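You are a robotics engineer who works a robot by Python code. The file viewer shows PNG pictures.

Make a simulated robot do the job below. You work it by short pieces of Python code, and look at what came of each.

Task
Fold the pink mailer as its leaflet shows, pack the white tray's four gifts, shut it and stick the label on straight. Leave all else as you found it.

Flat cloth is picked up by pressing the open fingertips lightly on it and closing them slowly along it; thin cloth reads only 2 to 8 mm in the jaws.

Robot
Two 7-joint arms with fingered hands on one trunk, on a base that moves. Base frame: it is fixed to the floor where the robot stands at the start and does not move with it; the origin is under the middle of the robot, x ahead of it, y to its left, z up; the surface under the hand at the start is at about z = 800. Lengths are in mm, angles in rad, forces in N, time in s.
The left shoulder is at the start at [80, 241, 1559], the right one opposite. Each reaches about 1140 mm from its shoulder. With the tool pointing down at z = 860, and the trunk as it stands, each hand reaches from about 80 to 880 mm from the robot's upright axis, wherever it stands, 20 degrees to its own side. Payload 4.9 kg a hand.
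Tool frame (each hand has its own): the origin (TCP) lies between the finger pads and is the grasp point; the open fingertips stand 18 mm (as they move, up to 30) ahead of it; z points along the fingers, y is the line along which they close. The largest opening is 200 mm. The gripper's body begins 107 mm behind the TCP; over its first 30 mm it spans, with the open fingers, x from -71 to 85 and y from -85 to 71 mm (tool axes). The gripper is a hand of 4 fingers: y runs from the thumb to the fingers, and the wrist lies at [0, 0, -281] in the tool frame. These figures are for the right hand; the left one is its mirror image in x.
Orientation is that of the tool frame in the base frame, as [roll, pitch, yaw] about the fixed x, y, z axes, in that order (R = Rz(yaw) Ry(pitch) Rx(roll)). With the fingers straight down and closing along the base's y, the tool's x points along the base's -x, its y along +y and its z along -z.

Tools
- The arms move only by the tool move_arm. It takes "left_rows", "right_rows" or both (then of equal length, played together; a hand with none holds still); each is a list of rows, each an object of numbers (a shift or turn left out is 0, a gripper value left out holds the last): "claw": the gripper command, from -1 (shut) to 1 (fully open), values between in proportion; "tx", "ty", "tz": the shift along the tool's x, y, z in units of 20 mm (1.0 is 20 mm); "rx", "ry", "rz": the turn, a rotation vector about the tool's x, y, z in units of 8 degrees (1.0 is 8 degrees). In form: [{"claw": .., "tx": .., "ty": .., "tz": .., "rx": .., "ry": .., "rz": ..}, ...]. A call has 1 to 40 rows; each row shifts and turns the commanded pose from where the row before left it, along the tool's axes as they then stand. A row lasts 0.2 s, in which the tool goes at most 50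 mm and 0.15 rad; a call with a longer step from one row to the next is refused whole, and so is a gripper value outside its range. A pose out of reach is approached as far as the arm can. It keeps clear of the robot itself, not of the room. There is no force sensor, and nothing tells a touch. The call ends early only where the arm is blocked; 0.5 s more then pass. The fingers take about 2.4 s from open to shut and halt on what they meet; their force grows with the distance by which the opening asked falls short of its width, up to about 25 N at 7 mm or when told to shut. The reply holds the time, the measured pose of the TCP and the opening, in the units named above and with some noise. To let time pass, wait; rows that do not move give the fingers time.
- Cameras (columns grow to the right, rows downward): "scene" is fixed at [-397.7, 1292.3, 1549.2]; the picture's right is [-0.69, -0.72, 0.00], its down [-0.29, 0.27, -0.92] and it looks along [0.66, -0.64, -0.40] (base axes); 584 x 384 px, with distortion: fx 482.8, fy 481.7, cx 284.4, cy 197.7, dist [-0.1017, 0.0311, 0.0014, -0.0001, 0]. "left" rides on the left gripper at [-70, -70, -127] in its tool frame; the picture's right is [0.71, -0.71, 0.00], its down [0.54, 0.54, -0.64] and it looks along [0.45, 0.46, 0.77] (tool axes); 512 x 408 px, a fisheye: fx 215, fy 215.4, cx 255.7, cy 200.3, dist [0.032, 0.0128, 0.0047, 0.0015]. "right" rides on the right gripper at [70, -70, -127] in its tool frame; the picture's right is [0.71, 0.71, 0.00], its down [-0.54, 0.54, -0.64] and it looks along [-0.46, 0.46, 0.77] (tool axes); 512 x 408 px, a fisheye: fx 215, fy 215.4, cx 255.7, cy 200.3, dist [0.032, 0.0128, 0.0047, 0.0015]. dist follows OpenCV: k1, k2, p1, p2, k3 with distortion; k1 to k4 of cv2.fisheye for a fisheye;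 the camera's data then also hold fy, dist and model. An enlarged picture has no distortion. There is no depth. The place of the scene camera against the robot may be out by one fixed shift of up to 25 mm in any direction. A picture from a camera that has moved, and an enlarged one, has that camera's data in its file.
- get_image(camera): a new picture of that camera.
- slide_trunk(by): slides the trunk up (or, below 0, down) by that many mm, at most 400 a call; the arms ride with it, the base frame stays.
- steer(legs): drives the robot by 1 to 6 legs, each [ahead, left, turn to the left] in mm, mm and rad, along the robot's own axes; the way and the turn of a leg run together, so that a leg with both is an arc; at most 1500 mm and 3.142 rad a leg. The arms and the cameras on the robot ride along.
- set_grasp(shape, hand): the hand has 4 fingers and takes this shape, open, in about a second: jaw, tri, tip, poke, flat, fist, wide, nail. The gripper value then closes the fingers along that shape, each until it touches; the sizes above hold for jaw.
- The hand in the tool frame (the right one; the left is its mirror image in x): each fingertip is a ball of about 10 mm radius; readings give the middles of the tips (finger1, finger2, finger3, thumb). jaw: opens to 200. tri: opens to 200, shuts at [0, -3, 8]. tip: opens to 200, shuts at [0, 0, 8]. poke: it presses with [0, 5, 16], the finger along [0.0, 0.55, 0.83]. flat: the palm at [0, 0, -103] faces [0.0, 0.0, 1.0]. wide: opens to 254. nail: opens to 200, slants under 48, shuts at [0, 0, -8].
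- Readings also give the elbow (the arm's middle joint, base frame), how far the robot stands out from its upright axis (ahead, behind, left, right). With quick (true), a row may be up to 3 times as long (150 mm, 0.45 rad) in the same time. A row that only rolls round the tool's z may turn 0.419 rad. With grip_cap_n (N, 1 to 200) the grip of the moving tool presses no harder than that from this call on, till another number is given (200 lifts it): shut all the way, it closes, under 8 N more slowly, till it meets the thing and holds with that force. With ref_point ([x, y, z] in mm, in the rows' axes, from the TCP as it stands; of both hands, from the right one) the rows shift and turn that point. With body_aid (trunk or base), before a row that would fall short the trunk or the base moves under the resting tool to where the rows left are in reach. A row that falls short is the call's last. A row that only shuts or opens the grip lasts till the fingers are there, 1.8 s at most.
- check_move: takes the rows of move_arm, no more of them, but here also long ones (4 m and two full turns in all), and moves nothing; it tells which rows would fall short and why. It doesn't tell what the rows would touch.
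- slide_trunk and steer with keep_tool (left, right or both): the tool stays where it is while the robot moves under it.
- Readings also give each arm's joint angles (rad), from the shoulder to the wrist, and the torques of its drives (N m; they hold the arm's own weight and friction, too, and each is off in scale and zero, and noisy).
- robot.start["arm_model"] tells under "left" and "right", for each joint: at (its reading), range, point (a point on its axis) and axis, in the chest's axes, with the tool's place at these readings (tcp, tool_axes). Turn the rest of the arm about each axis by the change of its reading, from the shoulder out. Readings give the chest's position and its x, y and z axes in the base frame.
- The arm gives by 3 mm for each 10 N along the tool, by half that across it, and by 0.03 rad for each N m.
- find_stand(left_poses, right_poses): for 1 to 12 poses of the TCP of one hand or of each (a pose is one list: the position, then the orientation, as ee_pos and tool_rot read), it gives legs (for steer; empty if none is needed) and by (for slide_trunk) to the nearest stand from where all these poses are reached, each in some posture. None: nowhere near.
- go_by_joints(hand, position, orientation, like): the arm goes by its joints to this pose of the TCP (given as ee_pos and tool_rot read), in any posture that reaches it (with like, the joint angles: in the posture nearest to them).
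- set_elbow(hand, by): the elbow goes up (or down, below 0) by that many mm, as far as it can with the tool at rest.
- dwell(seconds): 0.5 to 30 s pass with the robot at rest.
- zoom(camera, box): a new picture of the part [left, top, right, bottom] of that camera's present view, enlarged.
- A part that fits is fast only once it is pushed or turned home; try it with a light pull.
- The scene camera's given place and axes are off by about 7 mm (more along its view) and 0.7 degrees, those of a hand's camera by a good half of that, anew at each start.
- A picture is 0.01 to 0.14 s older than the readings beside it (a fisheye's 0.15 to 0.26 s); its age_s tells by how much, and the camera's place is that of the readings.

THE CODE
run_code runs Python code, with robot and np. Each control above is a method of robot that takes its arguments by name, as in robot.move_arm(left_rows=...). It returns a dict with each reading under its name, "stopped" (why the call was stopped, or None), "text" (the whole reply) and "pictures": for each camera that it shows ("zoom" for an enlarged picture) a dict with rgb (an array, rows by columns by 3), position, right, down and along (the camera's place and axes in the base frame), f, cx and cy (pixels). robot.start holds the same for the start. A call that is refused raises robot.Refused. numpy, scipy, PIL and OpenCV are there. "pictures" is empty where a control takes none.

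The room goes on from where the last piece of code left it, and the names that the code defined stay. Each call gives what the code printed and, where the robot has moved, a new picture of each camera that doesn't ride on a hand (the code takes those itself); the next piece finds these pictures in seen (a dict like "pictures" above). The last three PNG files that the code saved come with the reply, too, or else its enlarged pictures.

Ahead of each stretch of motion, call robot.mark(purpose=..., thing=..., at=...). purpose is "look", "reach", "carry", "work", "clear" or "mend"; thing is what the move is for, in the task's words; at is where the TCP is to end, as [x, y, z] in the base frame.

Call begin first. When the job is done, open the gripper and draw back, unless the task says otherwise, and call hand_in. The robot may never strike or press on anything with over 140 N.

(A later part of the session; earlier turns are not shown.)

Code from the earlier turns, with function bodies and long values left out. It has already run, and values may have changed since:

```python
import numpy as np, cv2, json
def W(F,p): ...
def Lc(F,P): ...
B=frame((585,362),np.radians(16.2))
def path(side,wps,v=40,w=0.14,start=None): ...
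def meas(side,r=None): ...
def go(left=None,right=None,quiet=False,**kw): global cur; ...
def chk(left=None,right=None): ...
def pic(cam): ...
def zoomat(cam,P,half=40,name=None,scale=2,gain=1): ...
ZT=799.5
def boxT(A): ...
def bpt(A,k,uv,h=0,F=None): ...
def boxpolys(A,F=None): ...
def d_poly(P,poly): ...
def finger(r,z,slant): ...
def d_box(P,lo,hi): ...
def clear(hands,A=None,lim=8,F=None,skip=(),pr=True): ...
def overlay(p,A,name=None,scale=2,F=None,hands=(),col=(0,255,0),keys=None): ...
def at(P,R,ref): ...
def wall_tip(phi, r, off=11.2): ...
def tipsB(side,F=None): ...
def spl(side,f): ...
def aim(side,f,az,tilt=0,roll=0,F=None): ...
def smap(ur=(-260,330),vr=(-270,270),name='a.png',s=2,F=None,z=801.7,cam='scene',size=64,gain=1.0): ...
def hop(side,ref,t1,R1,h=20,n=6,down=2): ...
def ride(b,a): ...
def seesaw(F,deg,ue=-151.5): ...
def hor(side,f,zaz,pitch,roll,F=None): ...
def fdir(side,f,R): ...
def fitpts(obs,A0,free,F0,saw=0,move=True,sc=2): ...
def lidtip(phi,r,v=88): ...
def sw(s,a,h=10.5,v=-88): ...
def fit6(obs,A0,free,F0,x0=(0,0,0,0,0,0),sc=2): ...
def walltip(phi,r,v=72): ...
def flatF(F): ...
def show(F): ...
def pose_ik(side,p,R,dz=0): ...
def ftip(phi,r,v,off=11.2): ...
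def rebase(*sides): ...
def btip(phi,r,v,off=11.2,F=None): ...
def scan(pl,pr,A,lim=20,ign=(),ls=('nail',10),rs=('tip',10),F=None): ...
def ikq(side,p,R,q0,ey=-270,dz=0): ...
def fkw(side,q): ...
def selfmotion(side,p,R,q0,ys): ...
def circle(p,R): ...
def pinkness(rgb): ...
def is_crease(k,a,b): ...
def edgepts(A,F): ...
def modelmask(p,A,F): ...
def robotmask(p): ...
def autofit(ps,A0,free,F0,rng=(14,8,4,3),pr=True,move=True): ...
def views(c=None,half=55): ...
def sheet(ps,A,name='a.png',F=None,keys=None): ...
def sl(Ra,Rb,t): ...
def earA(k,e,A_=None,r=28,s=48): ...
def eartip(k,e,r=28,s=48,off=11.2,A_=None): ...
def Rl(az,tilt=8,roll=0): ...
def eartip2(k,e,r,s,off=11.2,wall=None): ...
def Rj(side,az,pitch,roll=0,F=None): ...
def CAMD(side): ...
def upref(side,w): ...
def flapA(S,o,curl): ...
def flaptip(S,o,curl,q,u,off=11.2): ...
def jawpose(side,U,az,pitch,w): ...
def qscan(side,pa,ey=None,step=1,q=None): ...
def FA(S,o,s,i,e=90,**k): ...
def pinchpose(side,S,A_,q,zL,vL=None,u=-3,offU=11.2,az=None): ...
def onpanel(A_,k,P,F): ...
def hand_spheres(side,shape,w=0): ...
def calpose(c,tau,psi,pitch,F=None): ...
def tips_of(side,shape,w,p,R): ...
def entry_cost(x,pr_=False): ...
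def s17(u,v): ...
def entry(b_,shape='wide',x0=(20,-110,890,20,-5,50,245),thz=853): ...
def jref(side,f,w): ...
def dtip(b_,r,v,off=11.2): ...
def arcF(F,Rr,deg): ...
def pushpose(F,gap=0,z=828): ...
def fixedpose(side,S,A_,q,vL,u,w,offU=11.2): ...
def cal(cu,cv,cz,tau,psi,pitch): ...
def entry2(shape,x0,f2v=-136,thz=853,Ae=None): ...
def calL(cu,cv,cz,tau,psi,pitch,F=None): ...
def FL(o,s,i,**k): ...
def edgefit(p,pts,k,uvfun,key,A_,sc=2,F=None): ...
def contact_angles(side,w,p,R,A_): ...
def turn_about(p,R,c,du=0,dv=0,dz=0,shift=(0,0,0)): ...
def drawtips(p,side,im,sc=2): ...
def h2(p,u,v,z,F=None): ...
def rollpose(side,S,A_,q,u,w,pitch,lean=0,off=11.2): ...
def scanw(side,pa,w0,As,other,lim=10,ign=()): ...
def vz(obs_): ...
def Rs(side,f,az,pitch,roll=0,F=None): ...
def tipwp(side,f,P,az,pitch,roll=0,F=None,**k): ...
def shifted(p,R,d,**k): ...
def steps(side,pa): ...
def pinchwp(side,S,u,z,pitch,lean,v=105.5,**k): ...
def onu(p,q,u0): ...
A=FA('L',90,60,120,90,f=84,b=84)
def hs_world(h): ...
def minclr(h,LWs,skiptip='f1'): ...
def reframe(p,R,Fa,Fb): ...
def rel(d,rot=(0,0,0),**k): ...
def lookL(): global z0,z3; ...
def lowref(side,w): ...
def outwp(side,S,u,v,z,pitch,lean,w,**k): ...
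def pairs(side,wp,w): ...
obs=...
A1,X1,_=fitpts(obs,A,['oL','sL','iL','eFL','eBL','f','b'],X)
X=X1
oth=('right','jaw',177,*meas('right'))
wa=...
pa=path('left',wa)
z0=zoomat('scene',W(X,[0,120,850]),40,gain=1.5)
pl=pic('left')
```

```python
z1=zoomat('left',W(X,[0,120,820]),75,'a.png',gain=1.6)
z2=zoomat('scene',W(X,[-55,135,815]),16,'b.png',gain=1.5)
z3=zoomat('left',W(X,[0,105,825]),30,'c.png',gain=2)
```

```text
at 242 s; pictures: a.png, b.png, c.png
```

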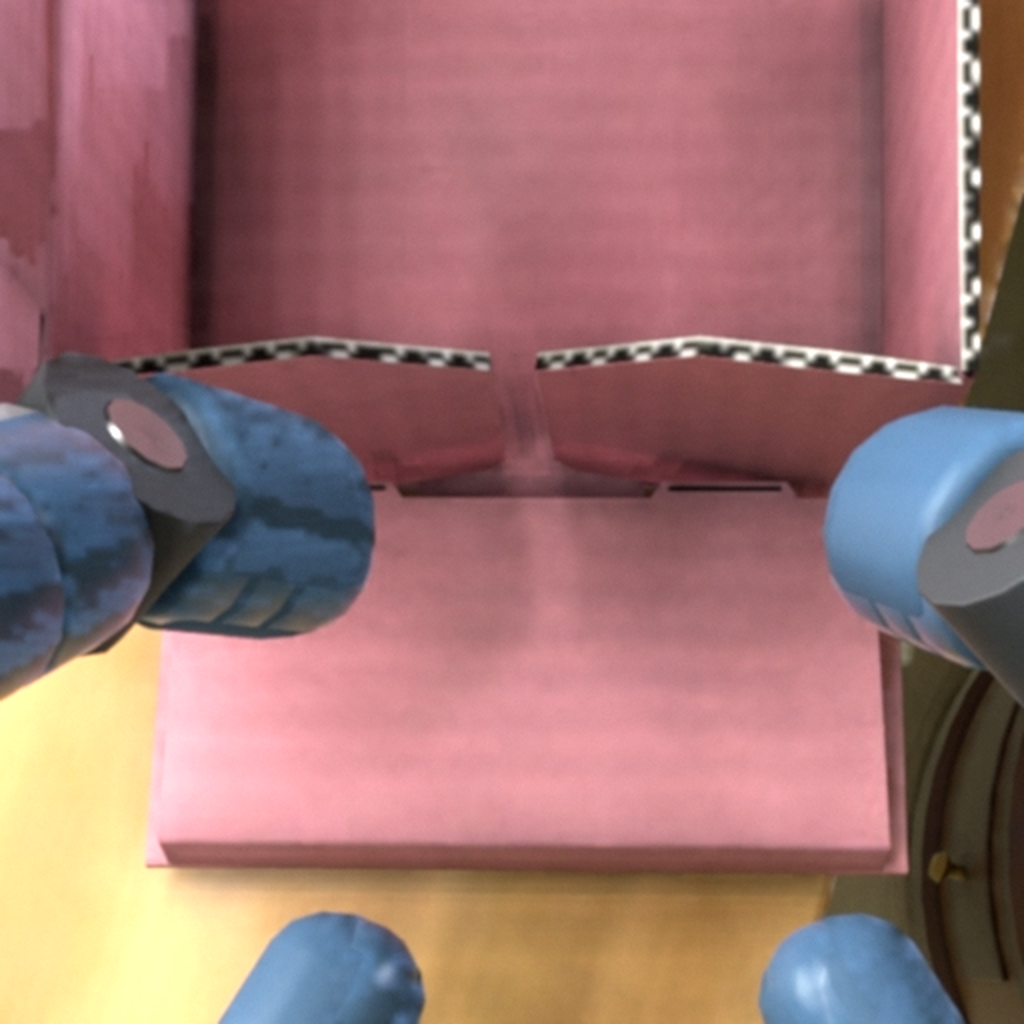

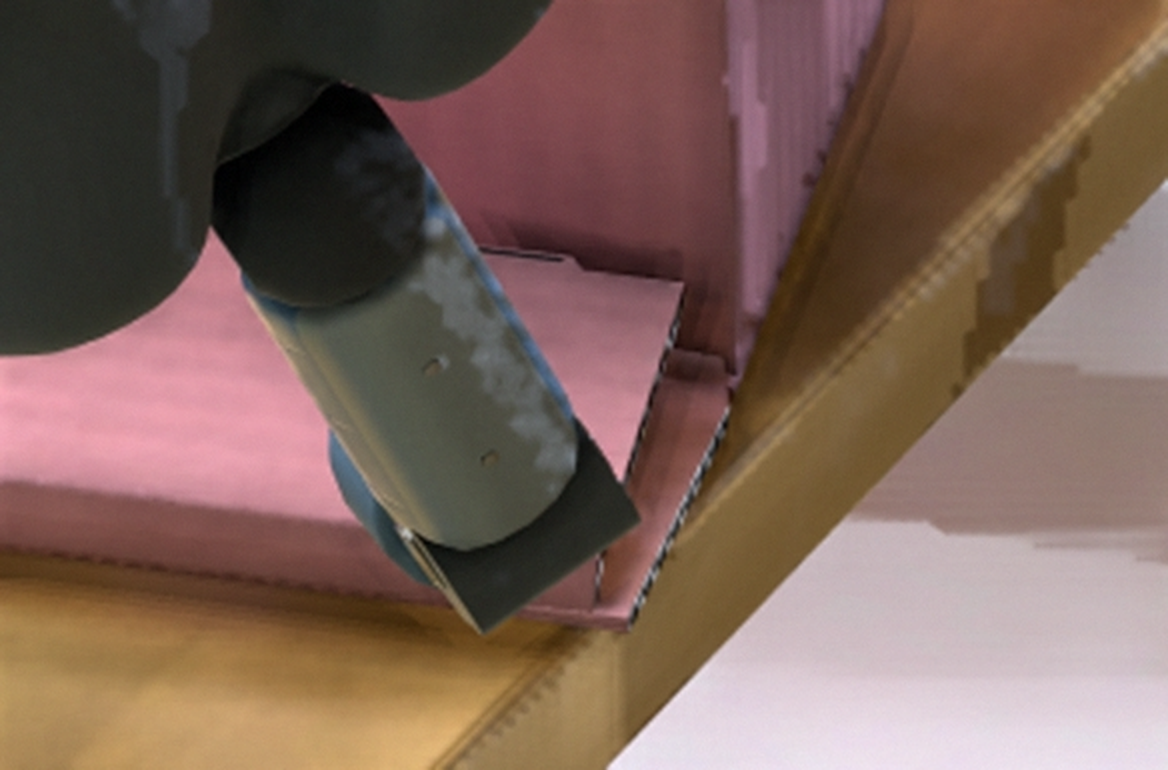

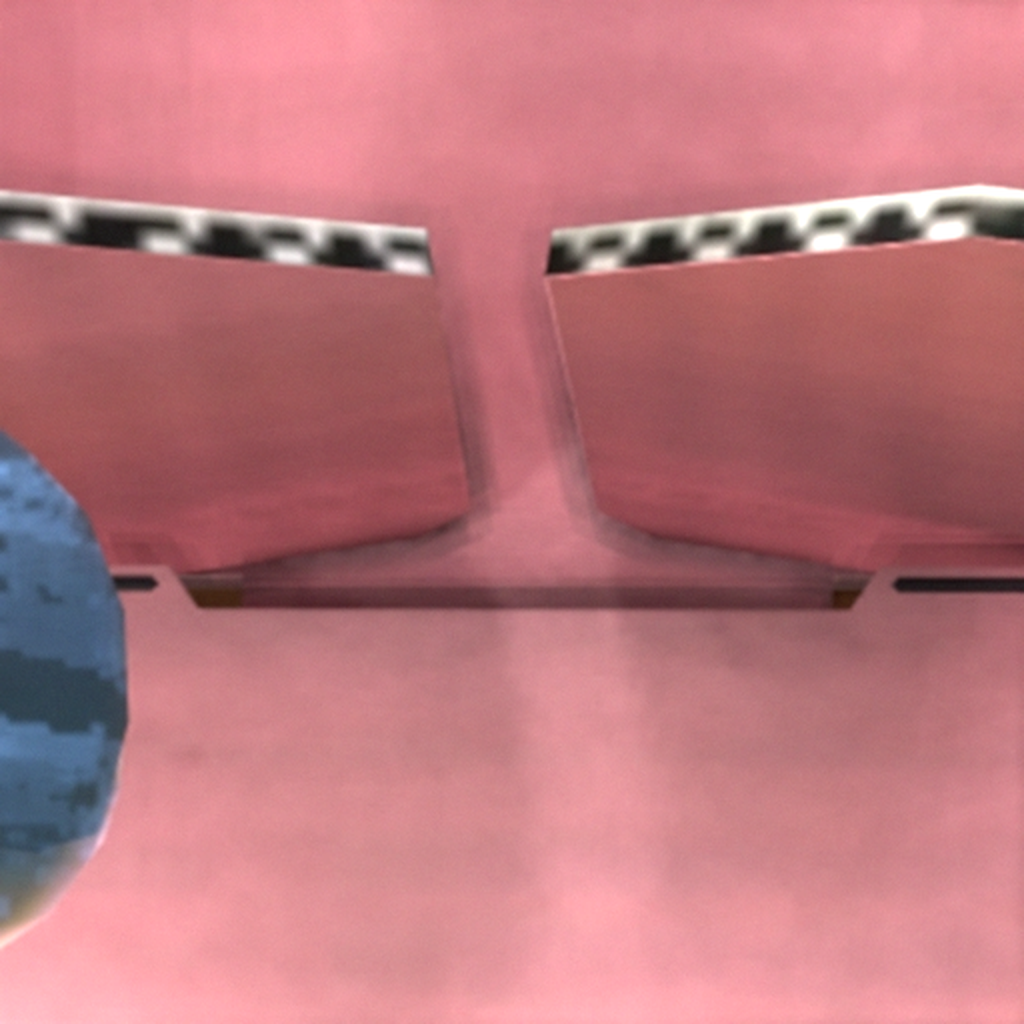

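```python
def LU(side,S,u,L,U,lean=2,**k):
    d=np.array(L,float)-U; sep=np.hypot(*d); w=sep*2**.5-20; pitch=np.degrees(np.arctan2(d[0],-d[1]))
    return outwp(side,S,u,L[0],L[1],pitch,lean,w,g=w,**k)
def chain(wps,w0):
    for wp in wps:
        if 'g' in wp: wp['g0']=w0; w0=wp['g']
    return wps
A.update(oL=6,sL=100,iL=70,eFL=98,eBL=98)
overlay(z1,A,'a.png',F=X)
wa=chain([LU('left','L',-12,(184,31),(120,59),n=2),
    LU('left','L',-10,(177.5,17),(110,35.5),n=3),
    LU('left','L',-10,(179.5,16),(118,47.5),n=2),
    LU('left','L',-11,(183,15.5),(131,59),n=2),
    LU('left','L',-12,(187,19),(136,70),n=2)],80)
for wp in wa: print(round(wp['g']),pairs('left',wp,wp['g']))
pa=path('left',wa); print(steps('left',pa))
scanw('left',pa,80,A,oth,lim=6)
```

```text
79 {'f1': [21.9, 120.0, 60.2], 'f2': [22.9, 184.0, 32.2], 'f3': [-46.9, 184.0, 29.8], 'th': [-47.9, 120.0, 57.8]}
79 {'f1': [24.3, 110.0, 36.7], 'f2': [25.0, 177.5, 18.2], 'f3': [-45.0, 177.5, 15.8], 'th': [-45.6, 110.0, 34.3]}
78 {'f1': [23.4, 118.0, 48.7], 'f2': [24.5, 179.5, 17.2], 'f3': [-44.5, 179.5, 14.8], 'th': [-45.6, 118.0, 46.3]}
76 {'f1': [21.4, 131.0, 60.2], 'f2': [22.9, 183.0, 16.7], 'f3': [-44.9, 183.0, 14.3], 'th': [-46.4, 131.0, 57.8]}
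82 {'f1': [22.3, 136.0, 71.2], 'f2': [24.0, 187.0, 20.3], 'f3': [-48.0, 187.0, 17.7], 'th': [-49.8, 136.0, 68.7]}
[(15, np.float64(10.2)), (15, np.float64(10.2)), (7, np.float64(2.8)), (7, np.float64(2.8)), (7, np.float64(2.8)), (4, np.float64(5.9)), (4, np.float64(5.9)), (5, np.float64(6.4)), (5, np.float64(6.4)), (4, np.float64(2.5)), (4, np.float64(2.5))]
0 79 [(5.6, 'l:f1.prox', 'dL')]
1 79 [(5.2, 'l:th.dist', 'eFL')]
2 79 [(0.2, 'l:th.dist', 'eFL'), (2.3, 'l:th.mid', 'f'), (4.5, 'l:f1.dist', 'eBL'), (5.3, 'l:f3.tip', 'iL'), (5.3, 'l:f3.tip', 'sL')]
3 79 [(-5.2, 'l:th.mid', 'eFL'), (-2.1, 'l:th.mid', 'f'), (-0.8, 'l:f1.dist', 'eBL'), (0.6, 'l:f3.tip', 'iL'), (0.6, 'l:f3.tip', 'sL'), (3.8, 'l:f3.tip', 'oL')]
4 79 [(-9.9, 'l:th.mid', 'eFL'), (-6.7, 'l:f1.mid', 'eBL'), (-5.7, 'l:th.mid', 'f'), (-3.3, 'l:f3.tip', 'iL'), (-3.3, 'l:f3.tip', 'sL'), (-1.2, 'l:f3.tip', 'oL')]
5 78 [(-3.9, 'l:th.mid', 'eFL'), (-2.5, 'l:f3.tip', 'iL'), (-2.5, 'l:f3.tip', 'sL'), (-1.6, 'l:th.mid', 'f'), (-1.0, 'l:f3.tip', 'oL'), (0.1, 'l:f1.dist', 'eBL')]
6 78 [(-1.7, 'l:f3.tip', 'sL'), (-1.5, 'l:f3.tip', 'iL'), (-0.6, 'l:f3.tip', 'oL'), (3.1, 'l:th.dist', 'eFL'), (4.5, 'l:th.mid', 'f'), (4.8, 'l:f3.tip', 'table')]
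7 77 [(-0.1, 'l:f3.tip', 'sL'), (0.2, 'l:f3.tip', 'iL'), (0.6, 'l:f3.tip', 'oL'), (4.5, 'l:f3.tip', 'table'), (6.0, 'l:f1.prox', 'dL')]
8 76 [(1.6, 'l:f3.tip', 'sL'), (1.9, 'l:f3.tip', 'iL'), (2.0, 'l:f3.tip', 'oL'), (4.3, 'l:f3.tip', 'table')]
9 79 [(4.0, 'l:f3.tip', 'sL'), (4.1, 'l:f3.tip', 'iL'), (4.6, 'l:f3.tip', 'oL')]
10 82 []
at 242 s; pictures: a.png
```

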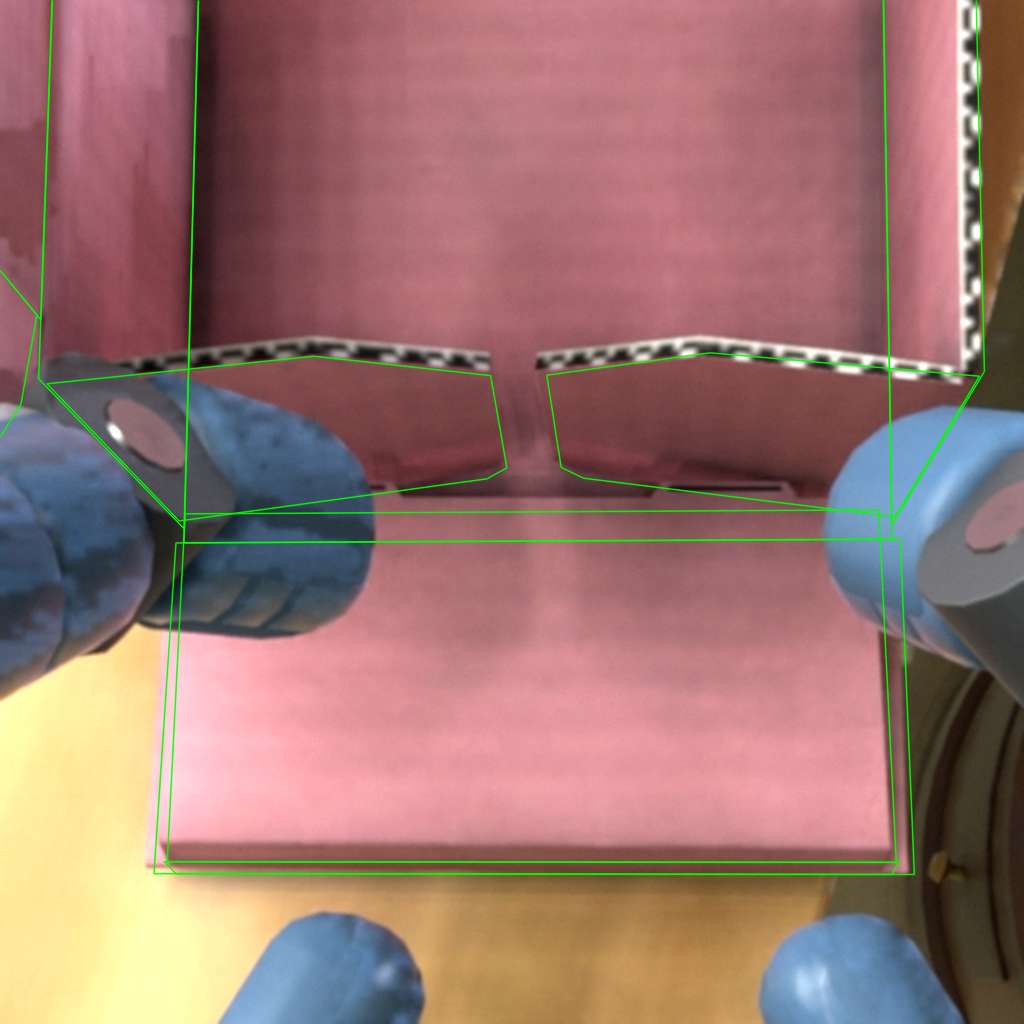

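```python
wa=chain([LU('left','L',-8,(183,31),(119.5,59),0,n=3),
    LU('left','L',-4,(176.5,17),(110,37),0,n=3),
    LU('left','L',-5,(178.5,16),(117,48),0,n=2),
    LU('left','L',-9,(182,15.5),(130,59),0,n=2),
    LU('left','L',-12,(186,19),(135,70),0,n=2)],80)
pa=path('left',wa); print(steps('left',pa))
scanw('left',pa,80,A,oth,lim=3)
robot.mark(purpose='mend',thing='pink mailer: free the left inner wall from the ears',at=[float(x) for x in pa[-1][0]])
go(pa,None); A.update(oL=25,sL=60,iL=55,eFL=78,eBL=78)
z0=zoomat('scene',W(X,[0,120,850]),40,gain=1.5); overlay(z0,A,'a.png',F=X)
pl=pic('left'); overlay(pl,A,'b.png',F=X); print(tipsB('left'),tipsB('right'))
```

```text
[(10, np.float64(6.7)), (11, np.float64(6.7)), (11, np.float64(6.7)), (7, np.float64(2.4)), (7, np.float64(2.4)), (7, np.float64(2.4)), (4, np.float64(5.4)), (4, np.float64(5.4)), (6, np.float64(6.2)), (6, np.float64(6.2)), (4, np.float64(2.5)), (4, np.float64(2.5))]
0 79 [(2.9, 'l:f1.prox', 'dL')]
1 79 [(1.2, 'l:f1.prox', 'dL')]
2 78 [(-0.4, 'l:f1.prox', 'dL')]
3 78 [(-1.4, 'l:f1.prox', 'dL'), (1.4, 'l:th.dist', 'eFL')]
4 78 [(-3.5, 'l:th.dist', 'eFL'), (-2.4, 'l:f1.prox', 'dL'), (-1.8, 'l:f1.dist', 'eBL'), (0.6, 'l:f3.tip', 'iL'), (0.6, 'l:f3.tip', 'sL'), (2.9, 'l:f1.prox', 'lid')]
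5 78 [(-8.3, 'l:th.mid', 'eFL'), (-7.2, 'l:f1.mid', 'eBL'), (-3.8, 'l:f2.tip', 'sL'), (-3.8, 'l:f3.tip', 'iL'), (-3.4, 'l:f1.prox', 'dL'), (-1.5, 'l:f1.prox', 'lid')]
6 78 [(-3.2, 'l:f1.prox', 'dL'), (-3.1, 'l:f3.tip', 'iL'), (-3.1, 'l:f3.tip', 'sL'), (-2.5, 'l:th.dist', 'eFL'), (-1.2, 'l:f1.dist', 'eBL'), (-0.6, 'l:f3.tip', 'oL')]
7 78 [(-2.9, 'l:f1.prox', 'dL'), (-2.3, 'l:f3.tip', 'iL'), (-2.3, 'l:f3.tip', 'sL'), (-0.4, 'l:f3.tip', 'oL')]
8 77 [(-0.9, 'l:f1.prox', 'dL'), (-0.7, 'l:f3.tip', 'iL'), (-0.7, 'l:f3.tip', 'sL'), (0.5, 'l:f2.tip', 'oL')]
9 76 [(0.9, 'l:f3.tip', 'sL'), (1.0, 'l:f3.tip', 'iL'), (1.2, 'l:f1.prox', 'dL'), (1.8, 'l:f3.tip', 'oL')]
10 79 [(2.1, 'l:f1.prox', 'dL')]
11 82 []
t 245.3 stopped: None
left B [-107.4  172.   849.1] err [ 1.2  0.2 -0.6] [ 0.4 -0.5 -0.1] w 82.7 tips [[-50.3, -0.3, 8.3], [0.2, 50.1, 7.6], [51.7, -0.3, 8.6], [0.1, -52.4, 8.1]] 
    q [1.354, -0.216, -0.813, 1.658, 0.602, -1.7, 0.546] tq [-0.79, 0.58, -1.33, 11.77, 1.42, -0.64, 0.41] elbow [-519.  158. 1116.]
right B [-14.4 -86.2 867.4] err [ 2.1 -3.3  3.8] [-1.1 -0.6  0.4] w 177.5 tips [[98.2, -0.5, 8.6], [-0.8, 99.3, 8.3], [-98.1, -0.2, 7.9], [-0.2, -98.9, 8.5]] 
    q [-0.124, -0.08, 0.047, 1.709, 0.517, -1.218, -0.073] tq [-2.08, 7.2, -1.93, 9.94, 0.57, -1.01, 0.58] elbow [-527. -253. 1107.]
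[[ 24.3 134.7 868.7]
 [ 24.8 185.8 819. ]
 [-47.3 185.8 817.1]
 [-48.2 134.1 869.1]] [[  18.8  -17.9  905.7]
 [  97.1 -134.4  898.9]
 [   1.3 -191.5  815.7]
 [ -76.1  -76.1  822.2]]
at 245 s; pictures: scene, a.png, b.png
```

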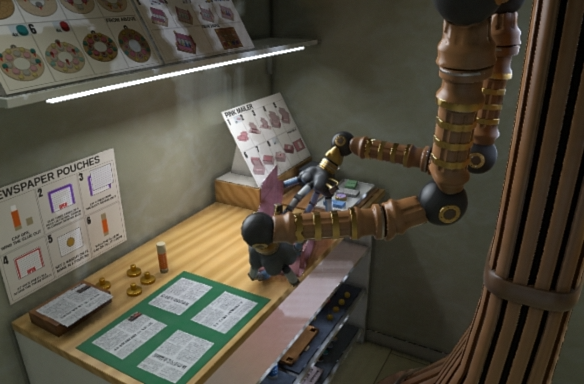

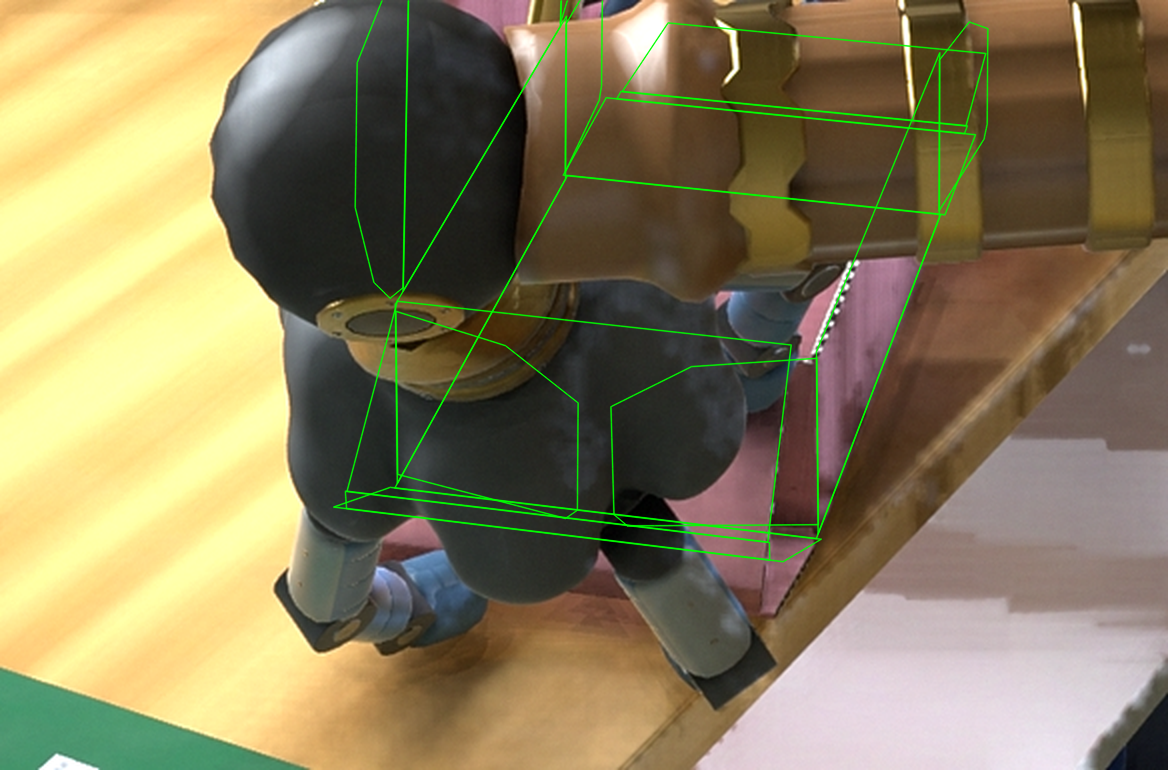

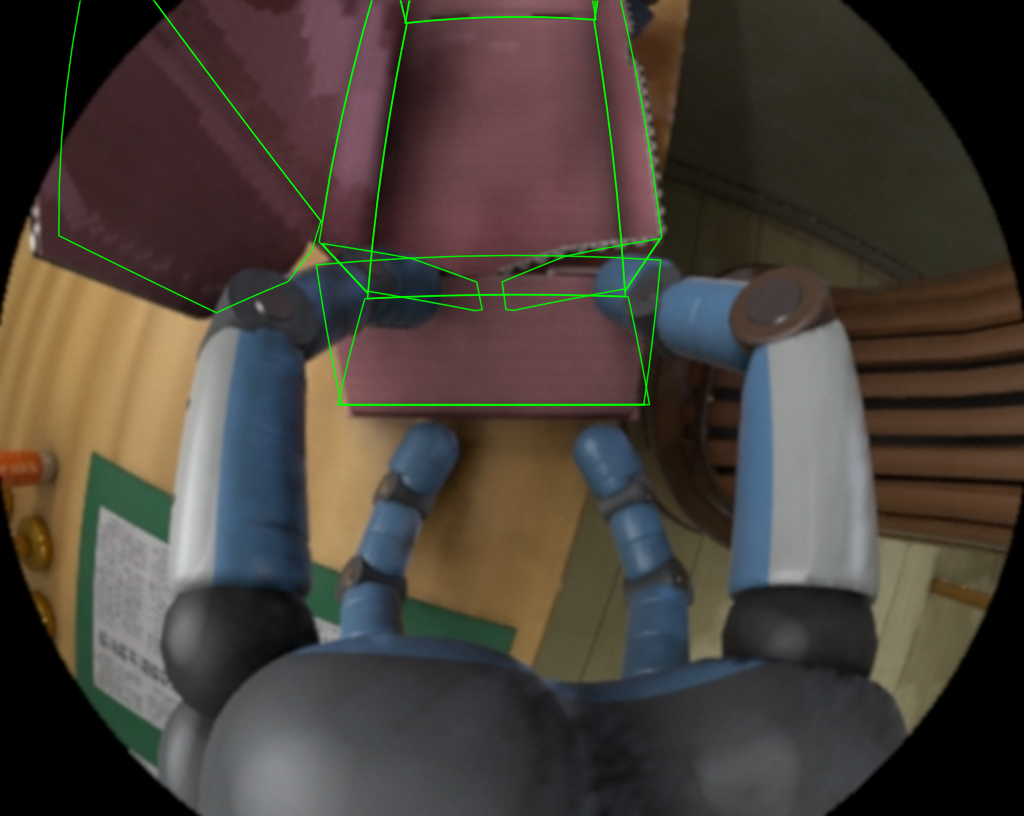

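```python
z1=zoomat('left',W(X,[-10,140,835]),90,'a.png',gain=1.7)
z2=zoomat('scene',W(X,[-55,135,830]),18,'b.png',gain=1.5)
```

```text
at 245 s; pictures: a.png, b.png
```

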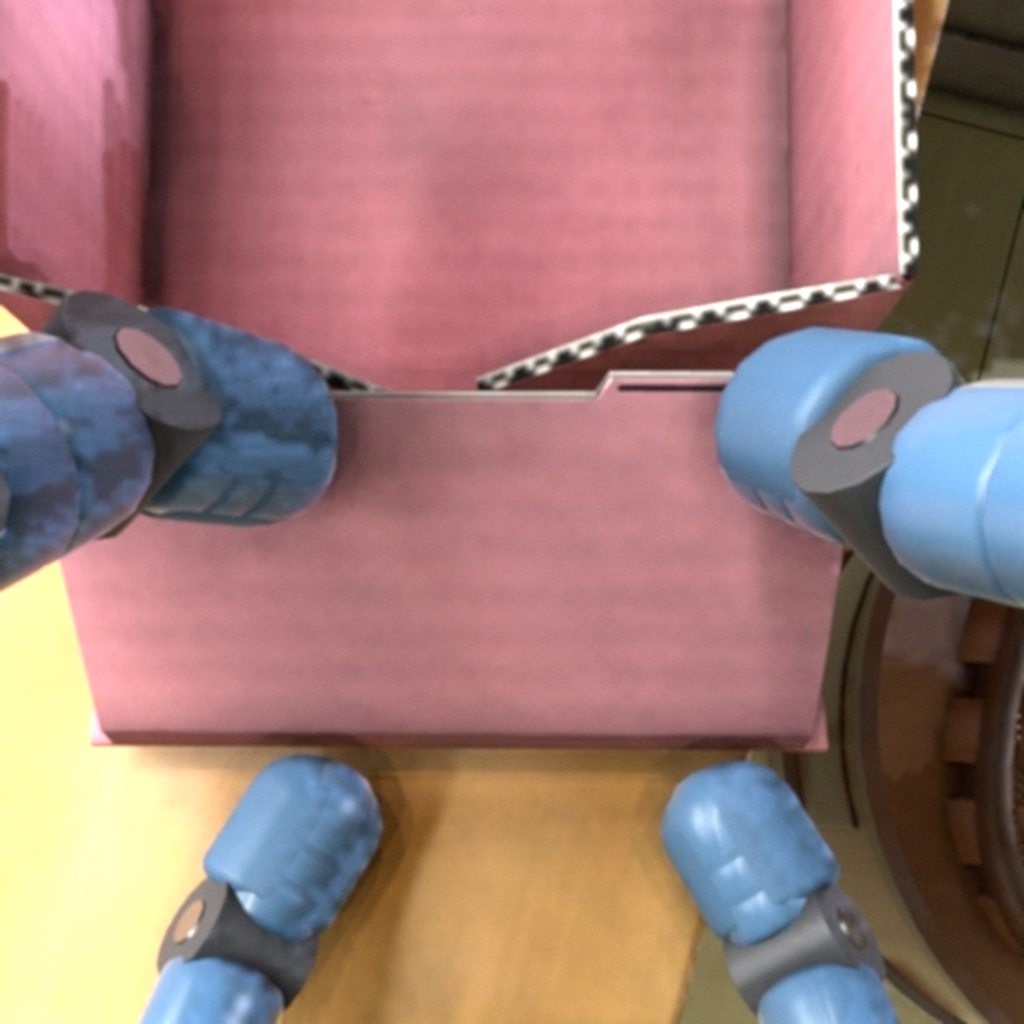

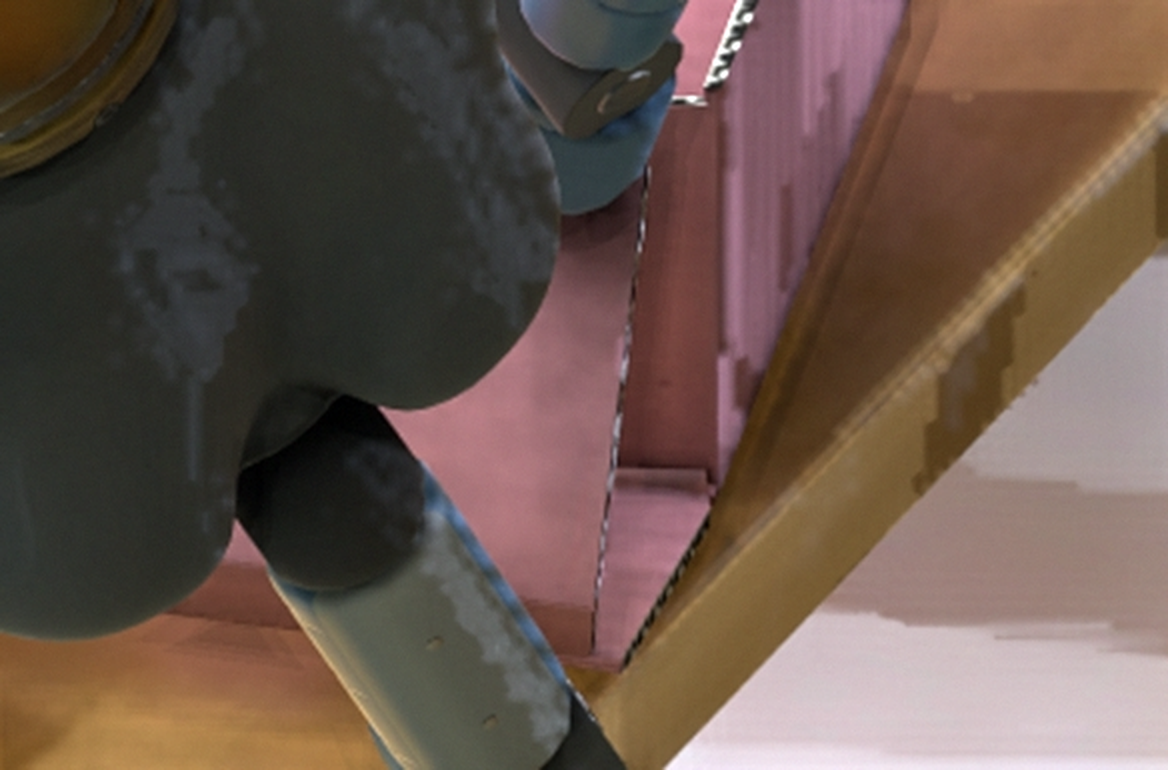

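```python
obs=[(z1,(91,744),'oL',(68,172,0)),(z1,(829,750),'oL',(-68,172,0)),(z1,(598,394),'iL',(-23,239.3,0)),(z1,(909,279),'f',(-129.5,106,0)),(z1,(479,381),'eFL',(-111,167.5,0)),
     (z2,(626,668),'oL',(-68,172,0)),(z2,(712,492),'base',(-66.5,108.7,0)),(z2,(709,88),'f',(-129.5,106,0)),(z2,(595,604),'iL',(-63.5,178.3,-1.15)),(z1,(103,730),'iL',(63.5,178.3,-1.15))]
A1,X1,_=fitpts(obs,dict(A,oL=14,sL=70,iL=62),['oL','sL','iL','eFL','f'],X)
print(Lc(B,X['o']),Lc(B,X1['o']),np.degrees(X1['th']-B['th']))
overlay(z1,A1,'a.png',F=X1); overlay(z2,A1,'b.png',F=X1); print(tipsB('left',X1))
for k,uv in [('oL',(0,172)),('iL',(0,178.3)),('iL',(0,242.3))]: print(Lc(X1,bpt(A1,k,uv,0,X1))-[0,0,ZT])
```

```text
shift [-1.2  0.5 -0.6] saw 0.0 {'oL': 11.2, 'sL': 101.8, 'iL': 30.1, 'eFL': 82.7, 'f': 90.8} res [0.5 0.7 0.5 0.5 0.1 0.8 0.8 0.8 0.4 0.4]
[-50.66775638  15.61772934   0.        ] [-51.84579746  16.16152865   0.        ] 15.635078321357597
[[ 23.9 134.1 868.7]
 [ 23.9 185.2 819. ]
 [-48.1 184.5 817.1]
 [-48.5 132.8 869.1]]
[ -0.         170.79119067  13.46154097]
[ -0.         168.33307182  19.26220056]
[  0.         117.16767331  57.70829263]
at 245 s; pictures: a.png, b.png
```

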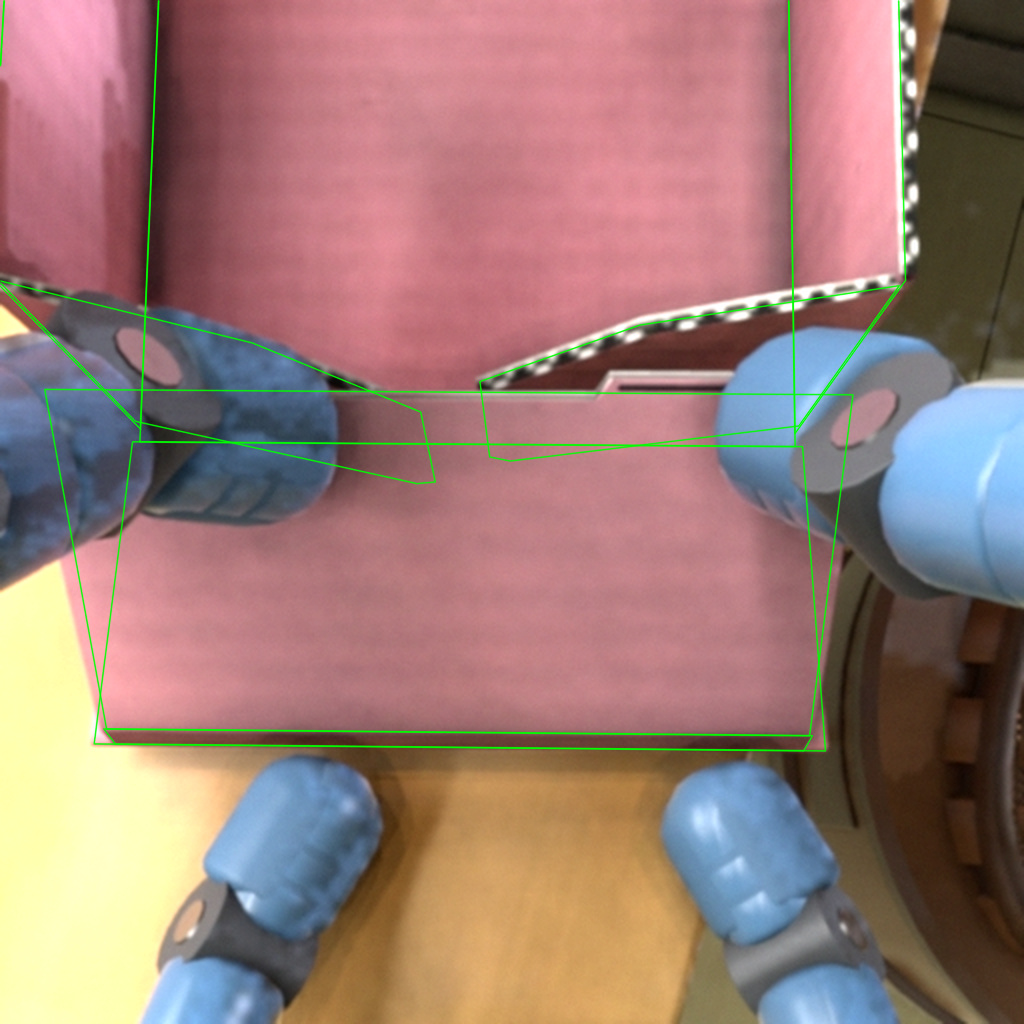

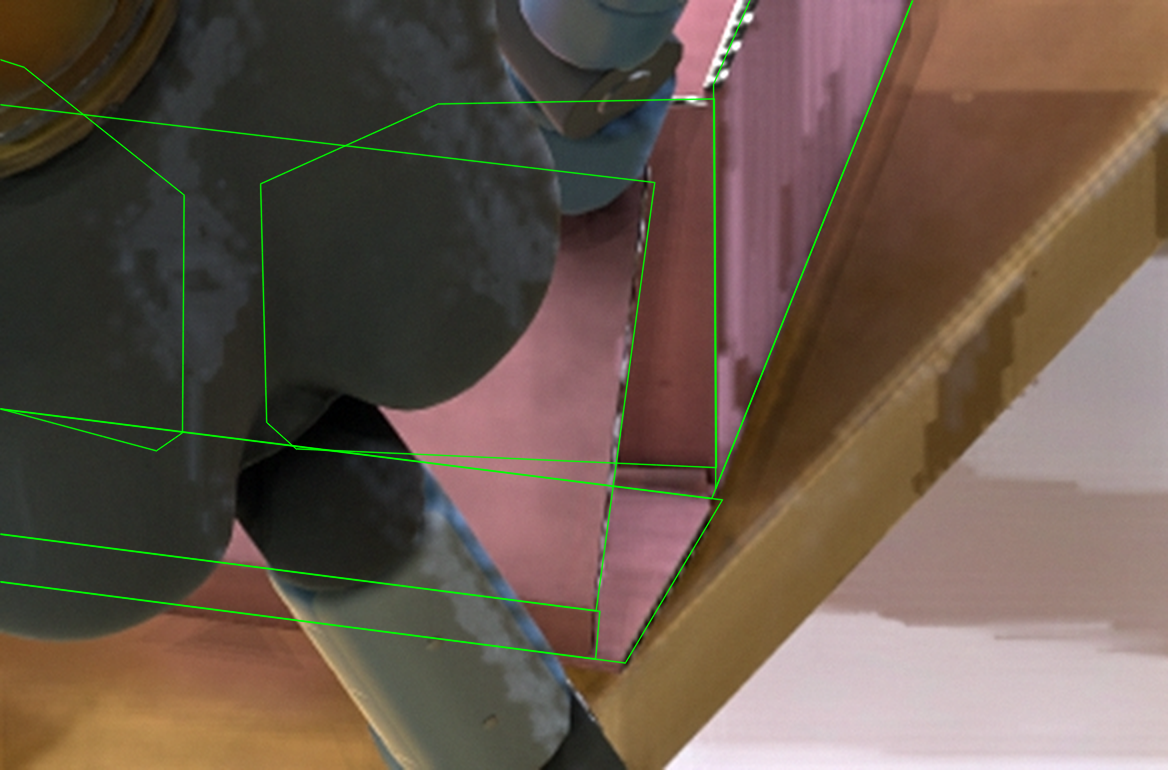

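```python
X=X1; A.update(oL=11,sL=70,iL=62,eFL=82,eBL=80)
wa=chain([LU('left','L',-13,(181.5,15),(141,75),0,n=2)],82)
for wp in wa: print(round(wp['g']),pairs('left',wp,wp['g']))
pa=path('left',wa); print(steps('left',pa))
scanw('left',pa,82,A,oth,lim=10); chk(pa,None)
```

```text
82 {'f1': [23.2, 141.0, 75.0], 'f2': [23.2, 181.5, 15.0], 'f3': [-49.2, 181.5, 15.0], 'th': [-49.2, 141.0, 75.0]}
[(1, np.float64(5.5)), (2, np.float64(5.5))]
0 82 [(0.4, 'l:f3.tip', 'iL'), (0.4, 'l:f3.tip', 'sL'), (1.7, 'l:f3.tip', 'oL'), (7.0, 'l:f2.tip', 'table'), (9.8, 'l:f1.prox', 'dL')]
1 82 [(-0.9, 'l:f3.tip', 'sL'), (-0.5, 'l:f3.tip', 'iL'), (-0.3, 'l:f3.tip', 'oL'), (5.0, 'l:f2.tip', 'table')]
every row is in reach
left fingertips at the last pose, as now bent (base frame): [[477.0, 495.0, 874.0], [457.0, 529.0, 816.0], [395.0, 492.0, 814.0], [416.0, 456.0, 875.0]]
at 245 s; pictures: scene
```

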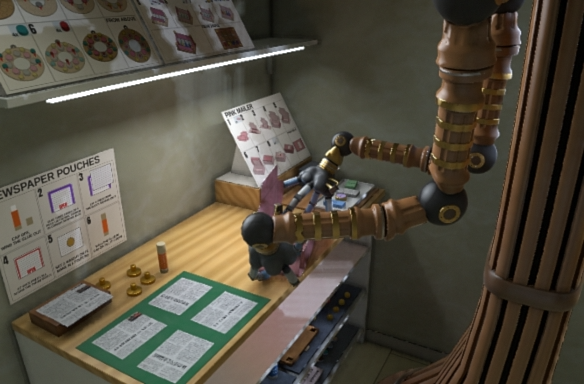

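```python
wa=chain([LU('left','L',-13,(184.5,14.5),(145,75.5),0,n=2)],82); wa[0].pop('g'); wa[0].pop('g0')
pa=path('left',wa)
robot.mark(purpose='work',thing='pink mailer: left side wall, get under it',at=[float(x) for x in pa[-1][0]])
go(pa,None); A.update(oL=20,sL=56,iL=52)
z1=zoomat('left',W(X,[-10,140,835]),90,gain=1.7); overlay(z1,A,'a.png',F=X)
z2=zoomat('scene',W(X,[-55,135,830]),18,gain=1.5); overlay(z2,A,'b.png',F=X); print(tipsB('left'))
```

```text
t 246.3 stopped: None
left B [-107.7  178.7  848.3] err [ 2.9  1.  -0.5] [ 0.1 -0.5  0.1] w 81.6 tips [[-50.3, -0.3, 8.3], [0.2, 50.1, 7.6], [50.8, -0.1, 9.7], [-0.1, -50.8, 8.4]] 
    q [1.401, -0.15, -0.801, 1.504, 0.838, -1.73, 0.461] tq [-0.67, 2.02, 0.14, 11.4, 1.54, -0.89, 0.46] elbow [-511.  189. 1114.]
right B [-14.5 -85.5 867.3] err [ 2.  -2.7  3.7] [-1.2 -0.6  0.3] w 176.1 tips [[98.2, -0.5, 8.6], [-0.4, 98.1, 7.6], [-98.1, -0.2, 7.9], [-0.2, -98.9, 8.5]] 
    q [-0.124, -0.082, 0.047, 1.709, 0.515, -1.216, -0.073] tq [-1.6, 7.71, -1.19, 9.52, 0.67, -0.81, 0.56] elbow [-527. -253. 1109.]
[[ 25.2 145.3 874.2]
 [ 25.6 184.6 814.6]
 [-45.7 182.9 812.6]
 [-46.  145.  873.6]]
at 246 s; pictures: scene, a.png, b.png
```

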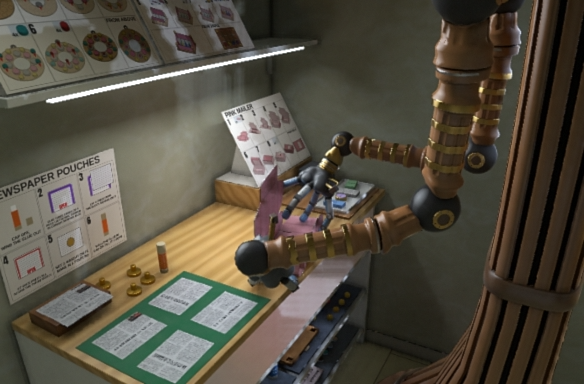

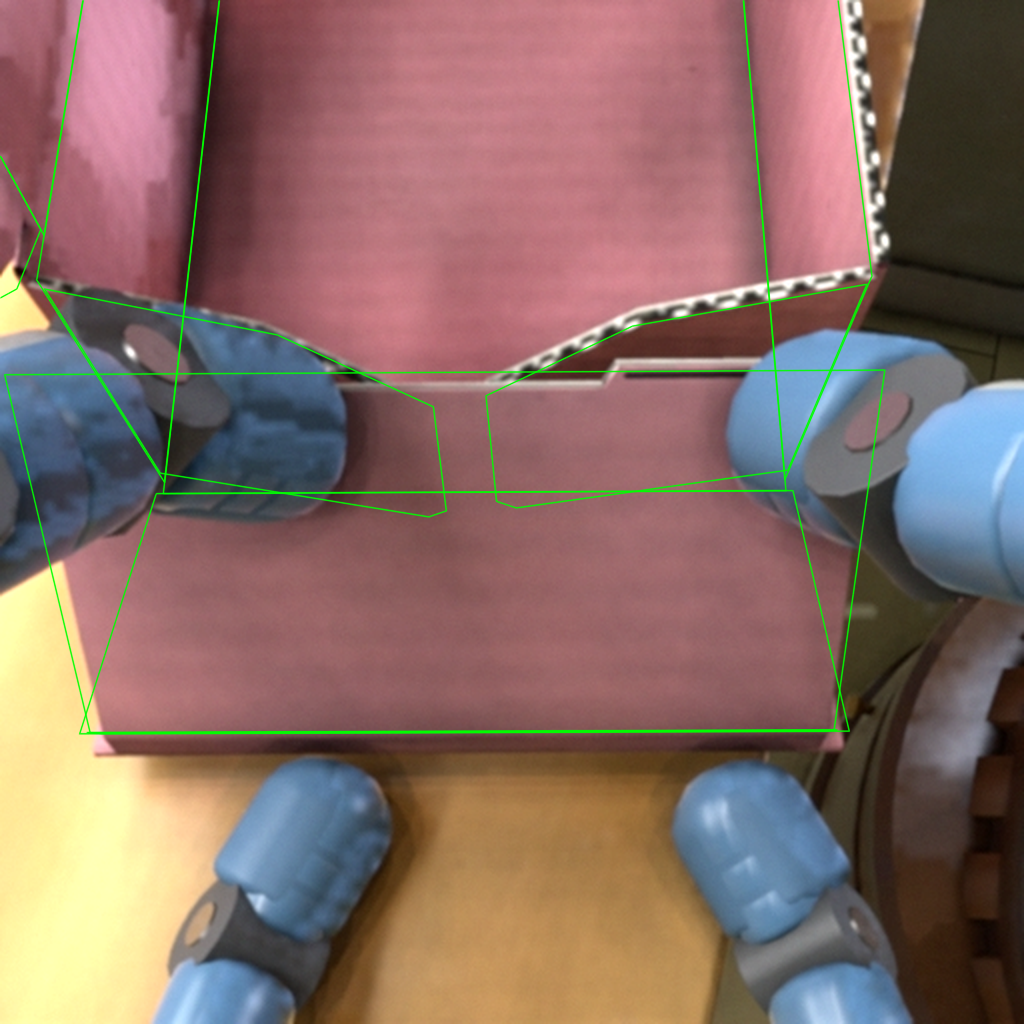

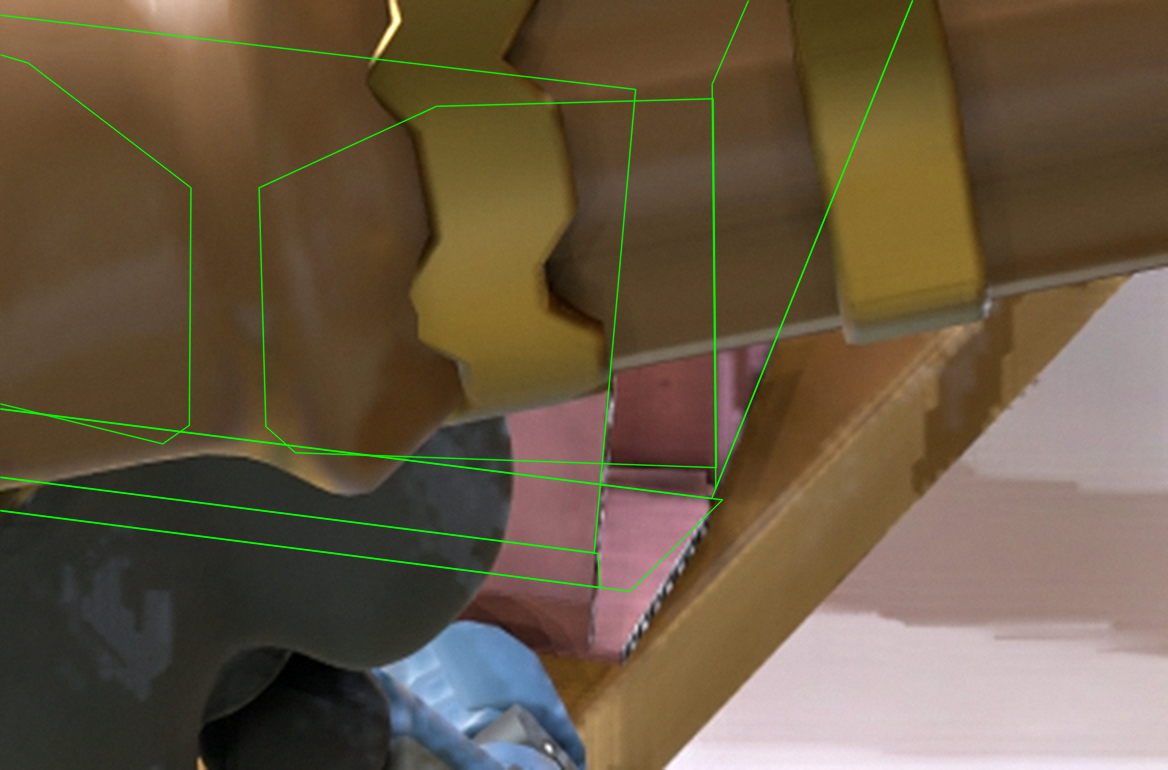

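```python
LUs=[(-13,(175,15.5),(135,74.5),0,2),(-13,(164.3,21),(125.6,78),0,2),(-12,(157.5,32.7),(111.8,82),1,2),(-11,(147.6,44),(92.2,81),1,2),
     (-9,(134,48),(73.2,73),2,2),(-7,(121.5,44),(56.7,57.5),2,2),(-6,(121.2,37),(61.5,43),2,2),(-6,(121.1,29),(68.9,32.4),2,2)]
wa=chain([LU('left','L',u,L,U,ln,n=n) for u,L,U,ln,n in LUs],82)
print([round(w['g']) for w in wa])
pa=path('left',wa); print(steps('left',pa))
As=[FA('L',o,s,i,82) for o,s,i in [(15,58,58),(22,58,58),(27,58,58),(32,58,58),(38,58,56),(45,58,55),(52,58,54),(60,58,54),(67,58,54),(75,58,55),(83,60,56),(90,61,57),(90,65,61),(90,70,65),(90,73,69),(90,76,74)]]
scanw('left',pa,82,As,oth,lim=3); chk(pa,None)
```

```text
[81, 77, 75, 74, 73, 74, 65, 54]
[(5, np.float64(0.6)), (5, np.float64(0.6)), (6, np.float64(0.0)), (6, np.float64(0.0)), (7, np.float64(4.4)), (7, np.float64(4.4)), (9, np.float64(6.7)), (9, np.float64(6.7)), (9, np.float64(5.7)), (9, np.float64(5.7)), (9, np.float64(5.3)), (9, np.float64(5.3)), (5, np.float64(3.0)), (5, np.float64(3.0)), (5, np.float64(1.0)), (5, np.float64(1.0))]
0 81 [(-1.3, 'l:th.tip', 'iL'), (-1.0, 'l:f2.tip', 'oL'), (-1.0, 'l:f2.tip', 'sL')]
1 81 [(-1.3, 'l:th.tip', 'iL'), (0.9, 'l:f2.tip', 'oL'), (0.9, 'l:f2.tip', 'sL')]
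2 79 [(-0.4, 'l:f1.tip', 'iL'), (1.3, 'l:f3.tip', 'oL'), (1.3, 'l:f3.tip', 'sL')]
3 77 [(0.7, 'l:f1.tip', 'iL'), (1.5, 'l:f2.tip', 'oL'), (2.7, 'l:f2.tip', 'sL')]
4 76 [(-0.1, 'l:th.tip', 'iL'), (0.5, 'l:f2.tip', 'oL'), (2.0, 'l:f2.tip', 'sL')]
5 75 [(0.6, 'l:f2.tip', 'oL'), (1.0, 'l:th.tip', 'iL'), (2.1, 'l:f2.tip', 'sL')]
6 75 [(0.1, 'l:f2.tip', 'oL'), (0.1, 'l:th.tip', 'iL'), (1.9, 'l:f2.tip', 'sL')]
7 74 [(0.8, 'l:f2.tip', 'oL'), (1.3, 'l:th.tip', 'iL'), (2.4, 'l:f2.tip', 'sL')]
8 74 [(-0.3, 'l:th.tip', 'iL'), (0.6, 'l:f2.tip', 'oL')]
9 73 [(0.4, 'l:th.tip', 'iL'), (0.9, 'l:f2.tip', 'oL')]
10 73 [(0.7, 'l:th.tip', 'iL'), (1.2, 'l:palm', 'dL'), (2.1, 'l:f2.tip', 'oL')]
11 74 [(-3.0, 'l:palm', 'dL'), (-0.8, 'l:f2.tip', 'eBL'), (-0.4, 'l:palm', 'lid'), (0.3, 'l:palm', 't'), (0.8, 'l:th.tip', 'iL'), (1.1, 'l:f3.tip', 'eFL')]
12 69 [(-4.5, 'l:palm', 'dL'), (-1.1, 'l:f2.tip', 'eBL'), (-0.7, 'l:palm', 'lid'), (0.1, 'l:th.tip', 'iL'), (0.2, 'l:palm', 't'), (0.7, 'l:f3.tip', 'eFL')]
13 65 [(-4.8, 'l:palm', 'dL'), (-3.6, 'l:palm', 'lid'), (-1.4, 'l:f2.tip', 'eBL'), (0.2, 'l:f3.tip', 'eFL'), (0.6, 'l:th.tip', 'iL'), (1.3, 'l:f3.tip', 'oL')]
14 59 [(-4.7, 'l:palm', 'dL'), (-3.6, 'l:palm', 'lid'), (-1.8, 'l:f2.tip', 'eBL'), (-0.1, 'l:f3.tip', 'eFL'), (0.2, 'l:th.tip', 'iL'), (1.3, 'l:f2.tip', 'oL')]
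15 54 [(-4.5, 'l:palm', 'dL'), (-3.6, 'l:palm', 'lid'), (-2.1, 'l:f2.tip', 'eBL'), (-0.4, 'l:f3.tip', 'eFL'), (0.8, 'l:th.tip', 'iL'), (1.2, 'l:f2.tip', 'oL')]
every row is in reach
left fingertips at the last pose, as now bent (base frame): [[526.0, 430.0, 834.0], [489.0, 490.0, 830.0], [428.0, 453.0, 825.0], [466.0, 391.0, 831.0]]
at 246 s; pictures: scene
```

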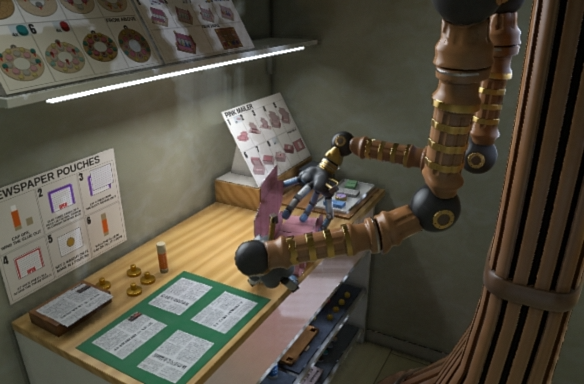

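```python
A.update(b=90,f=90.5)
robot.mark(purpose='work',thing='pink mailer: left side wall up and inner wall rolled over',at=[float(x) for x in pa[-1][0]])
go(pa[:8],None); A.update(oL=60,sL=58,iL=54)
z1=zoomat('left',W(X,[-10,110,850]),100,gain=1.7); overlay(z1,A,'a.png',F=X)
z2=zoomat('scene',W(X,[-40,115,840]),24,gain=1.5); overlay(z2,A,'b.png',F=X); print(tipsB('left'))
```

```text
t 248.4 stopped: None
left B [-95.6 131.6 867.8] err [ 0.8 -1.2 -0.8] [ 0.3 -0.4 -0. ] w 73.9 tips [[-47.6, 0.1, 8.7], [0.6, 48.2, 9.5], [48.1, 0.7, 8.4], [-0.1, -47.2, 8.3]] 
    q [1.265, -0.265, -0.904, 1.792, 0.38, -1.66, 0.705] tq [-1.38, -2.5, -2.74, 11.22, 1.41, -0.18, 0.39] elbow [-532.  131. 1122.]
right B [-14.4 -86.6 866.6] err [ 2.1 -3.7  3. ] [-1.2 -0.6  0.3] w 177.3 tips [[98.2, -0.5, 8.6], [-1.3, 96.7, 8.9], [-98.1, -0.2, 7.9], [0.1, -98.6, 8.9]] 
    q [-0.124, -0.082, 0.047, 1.709, 0.515, -1.218, -0.073] tq [-1.45, 7.93, -1.27, 10.13, 0.55, -0.48, 0.64] elbow [-528. -254. 1111.]
[[ 22.4  90.1 880. ]
 [ 23.3 146.4 841.6]
 [-43.8 147.1 840.9]
 [-44.6  90.5 878.6]]
at 248 s; pictures: scene, a.png, b.png
```

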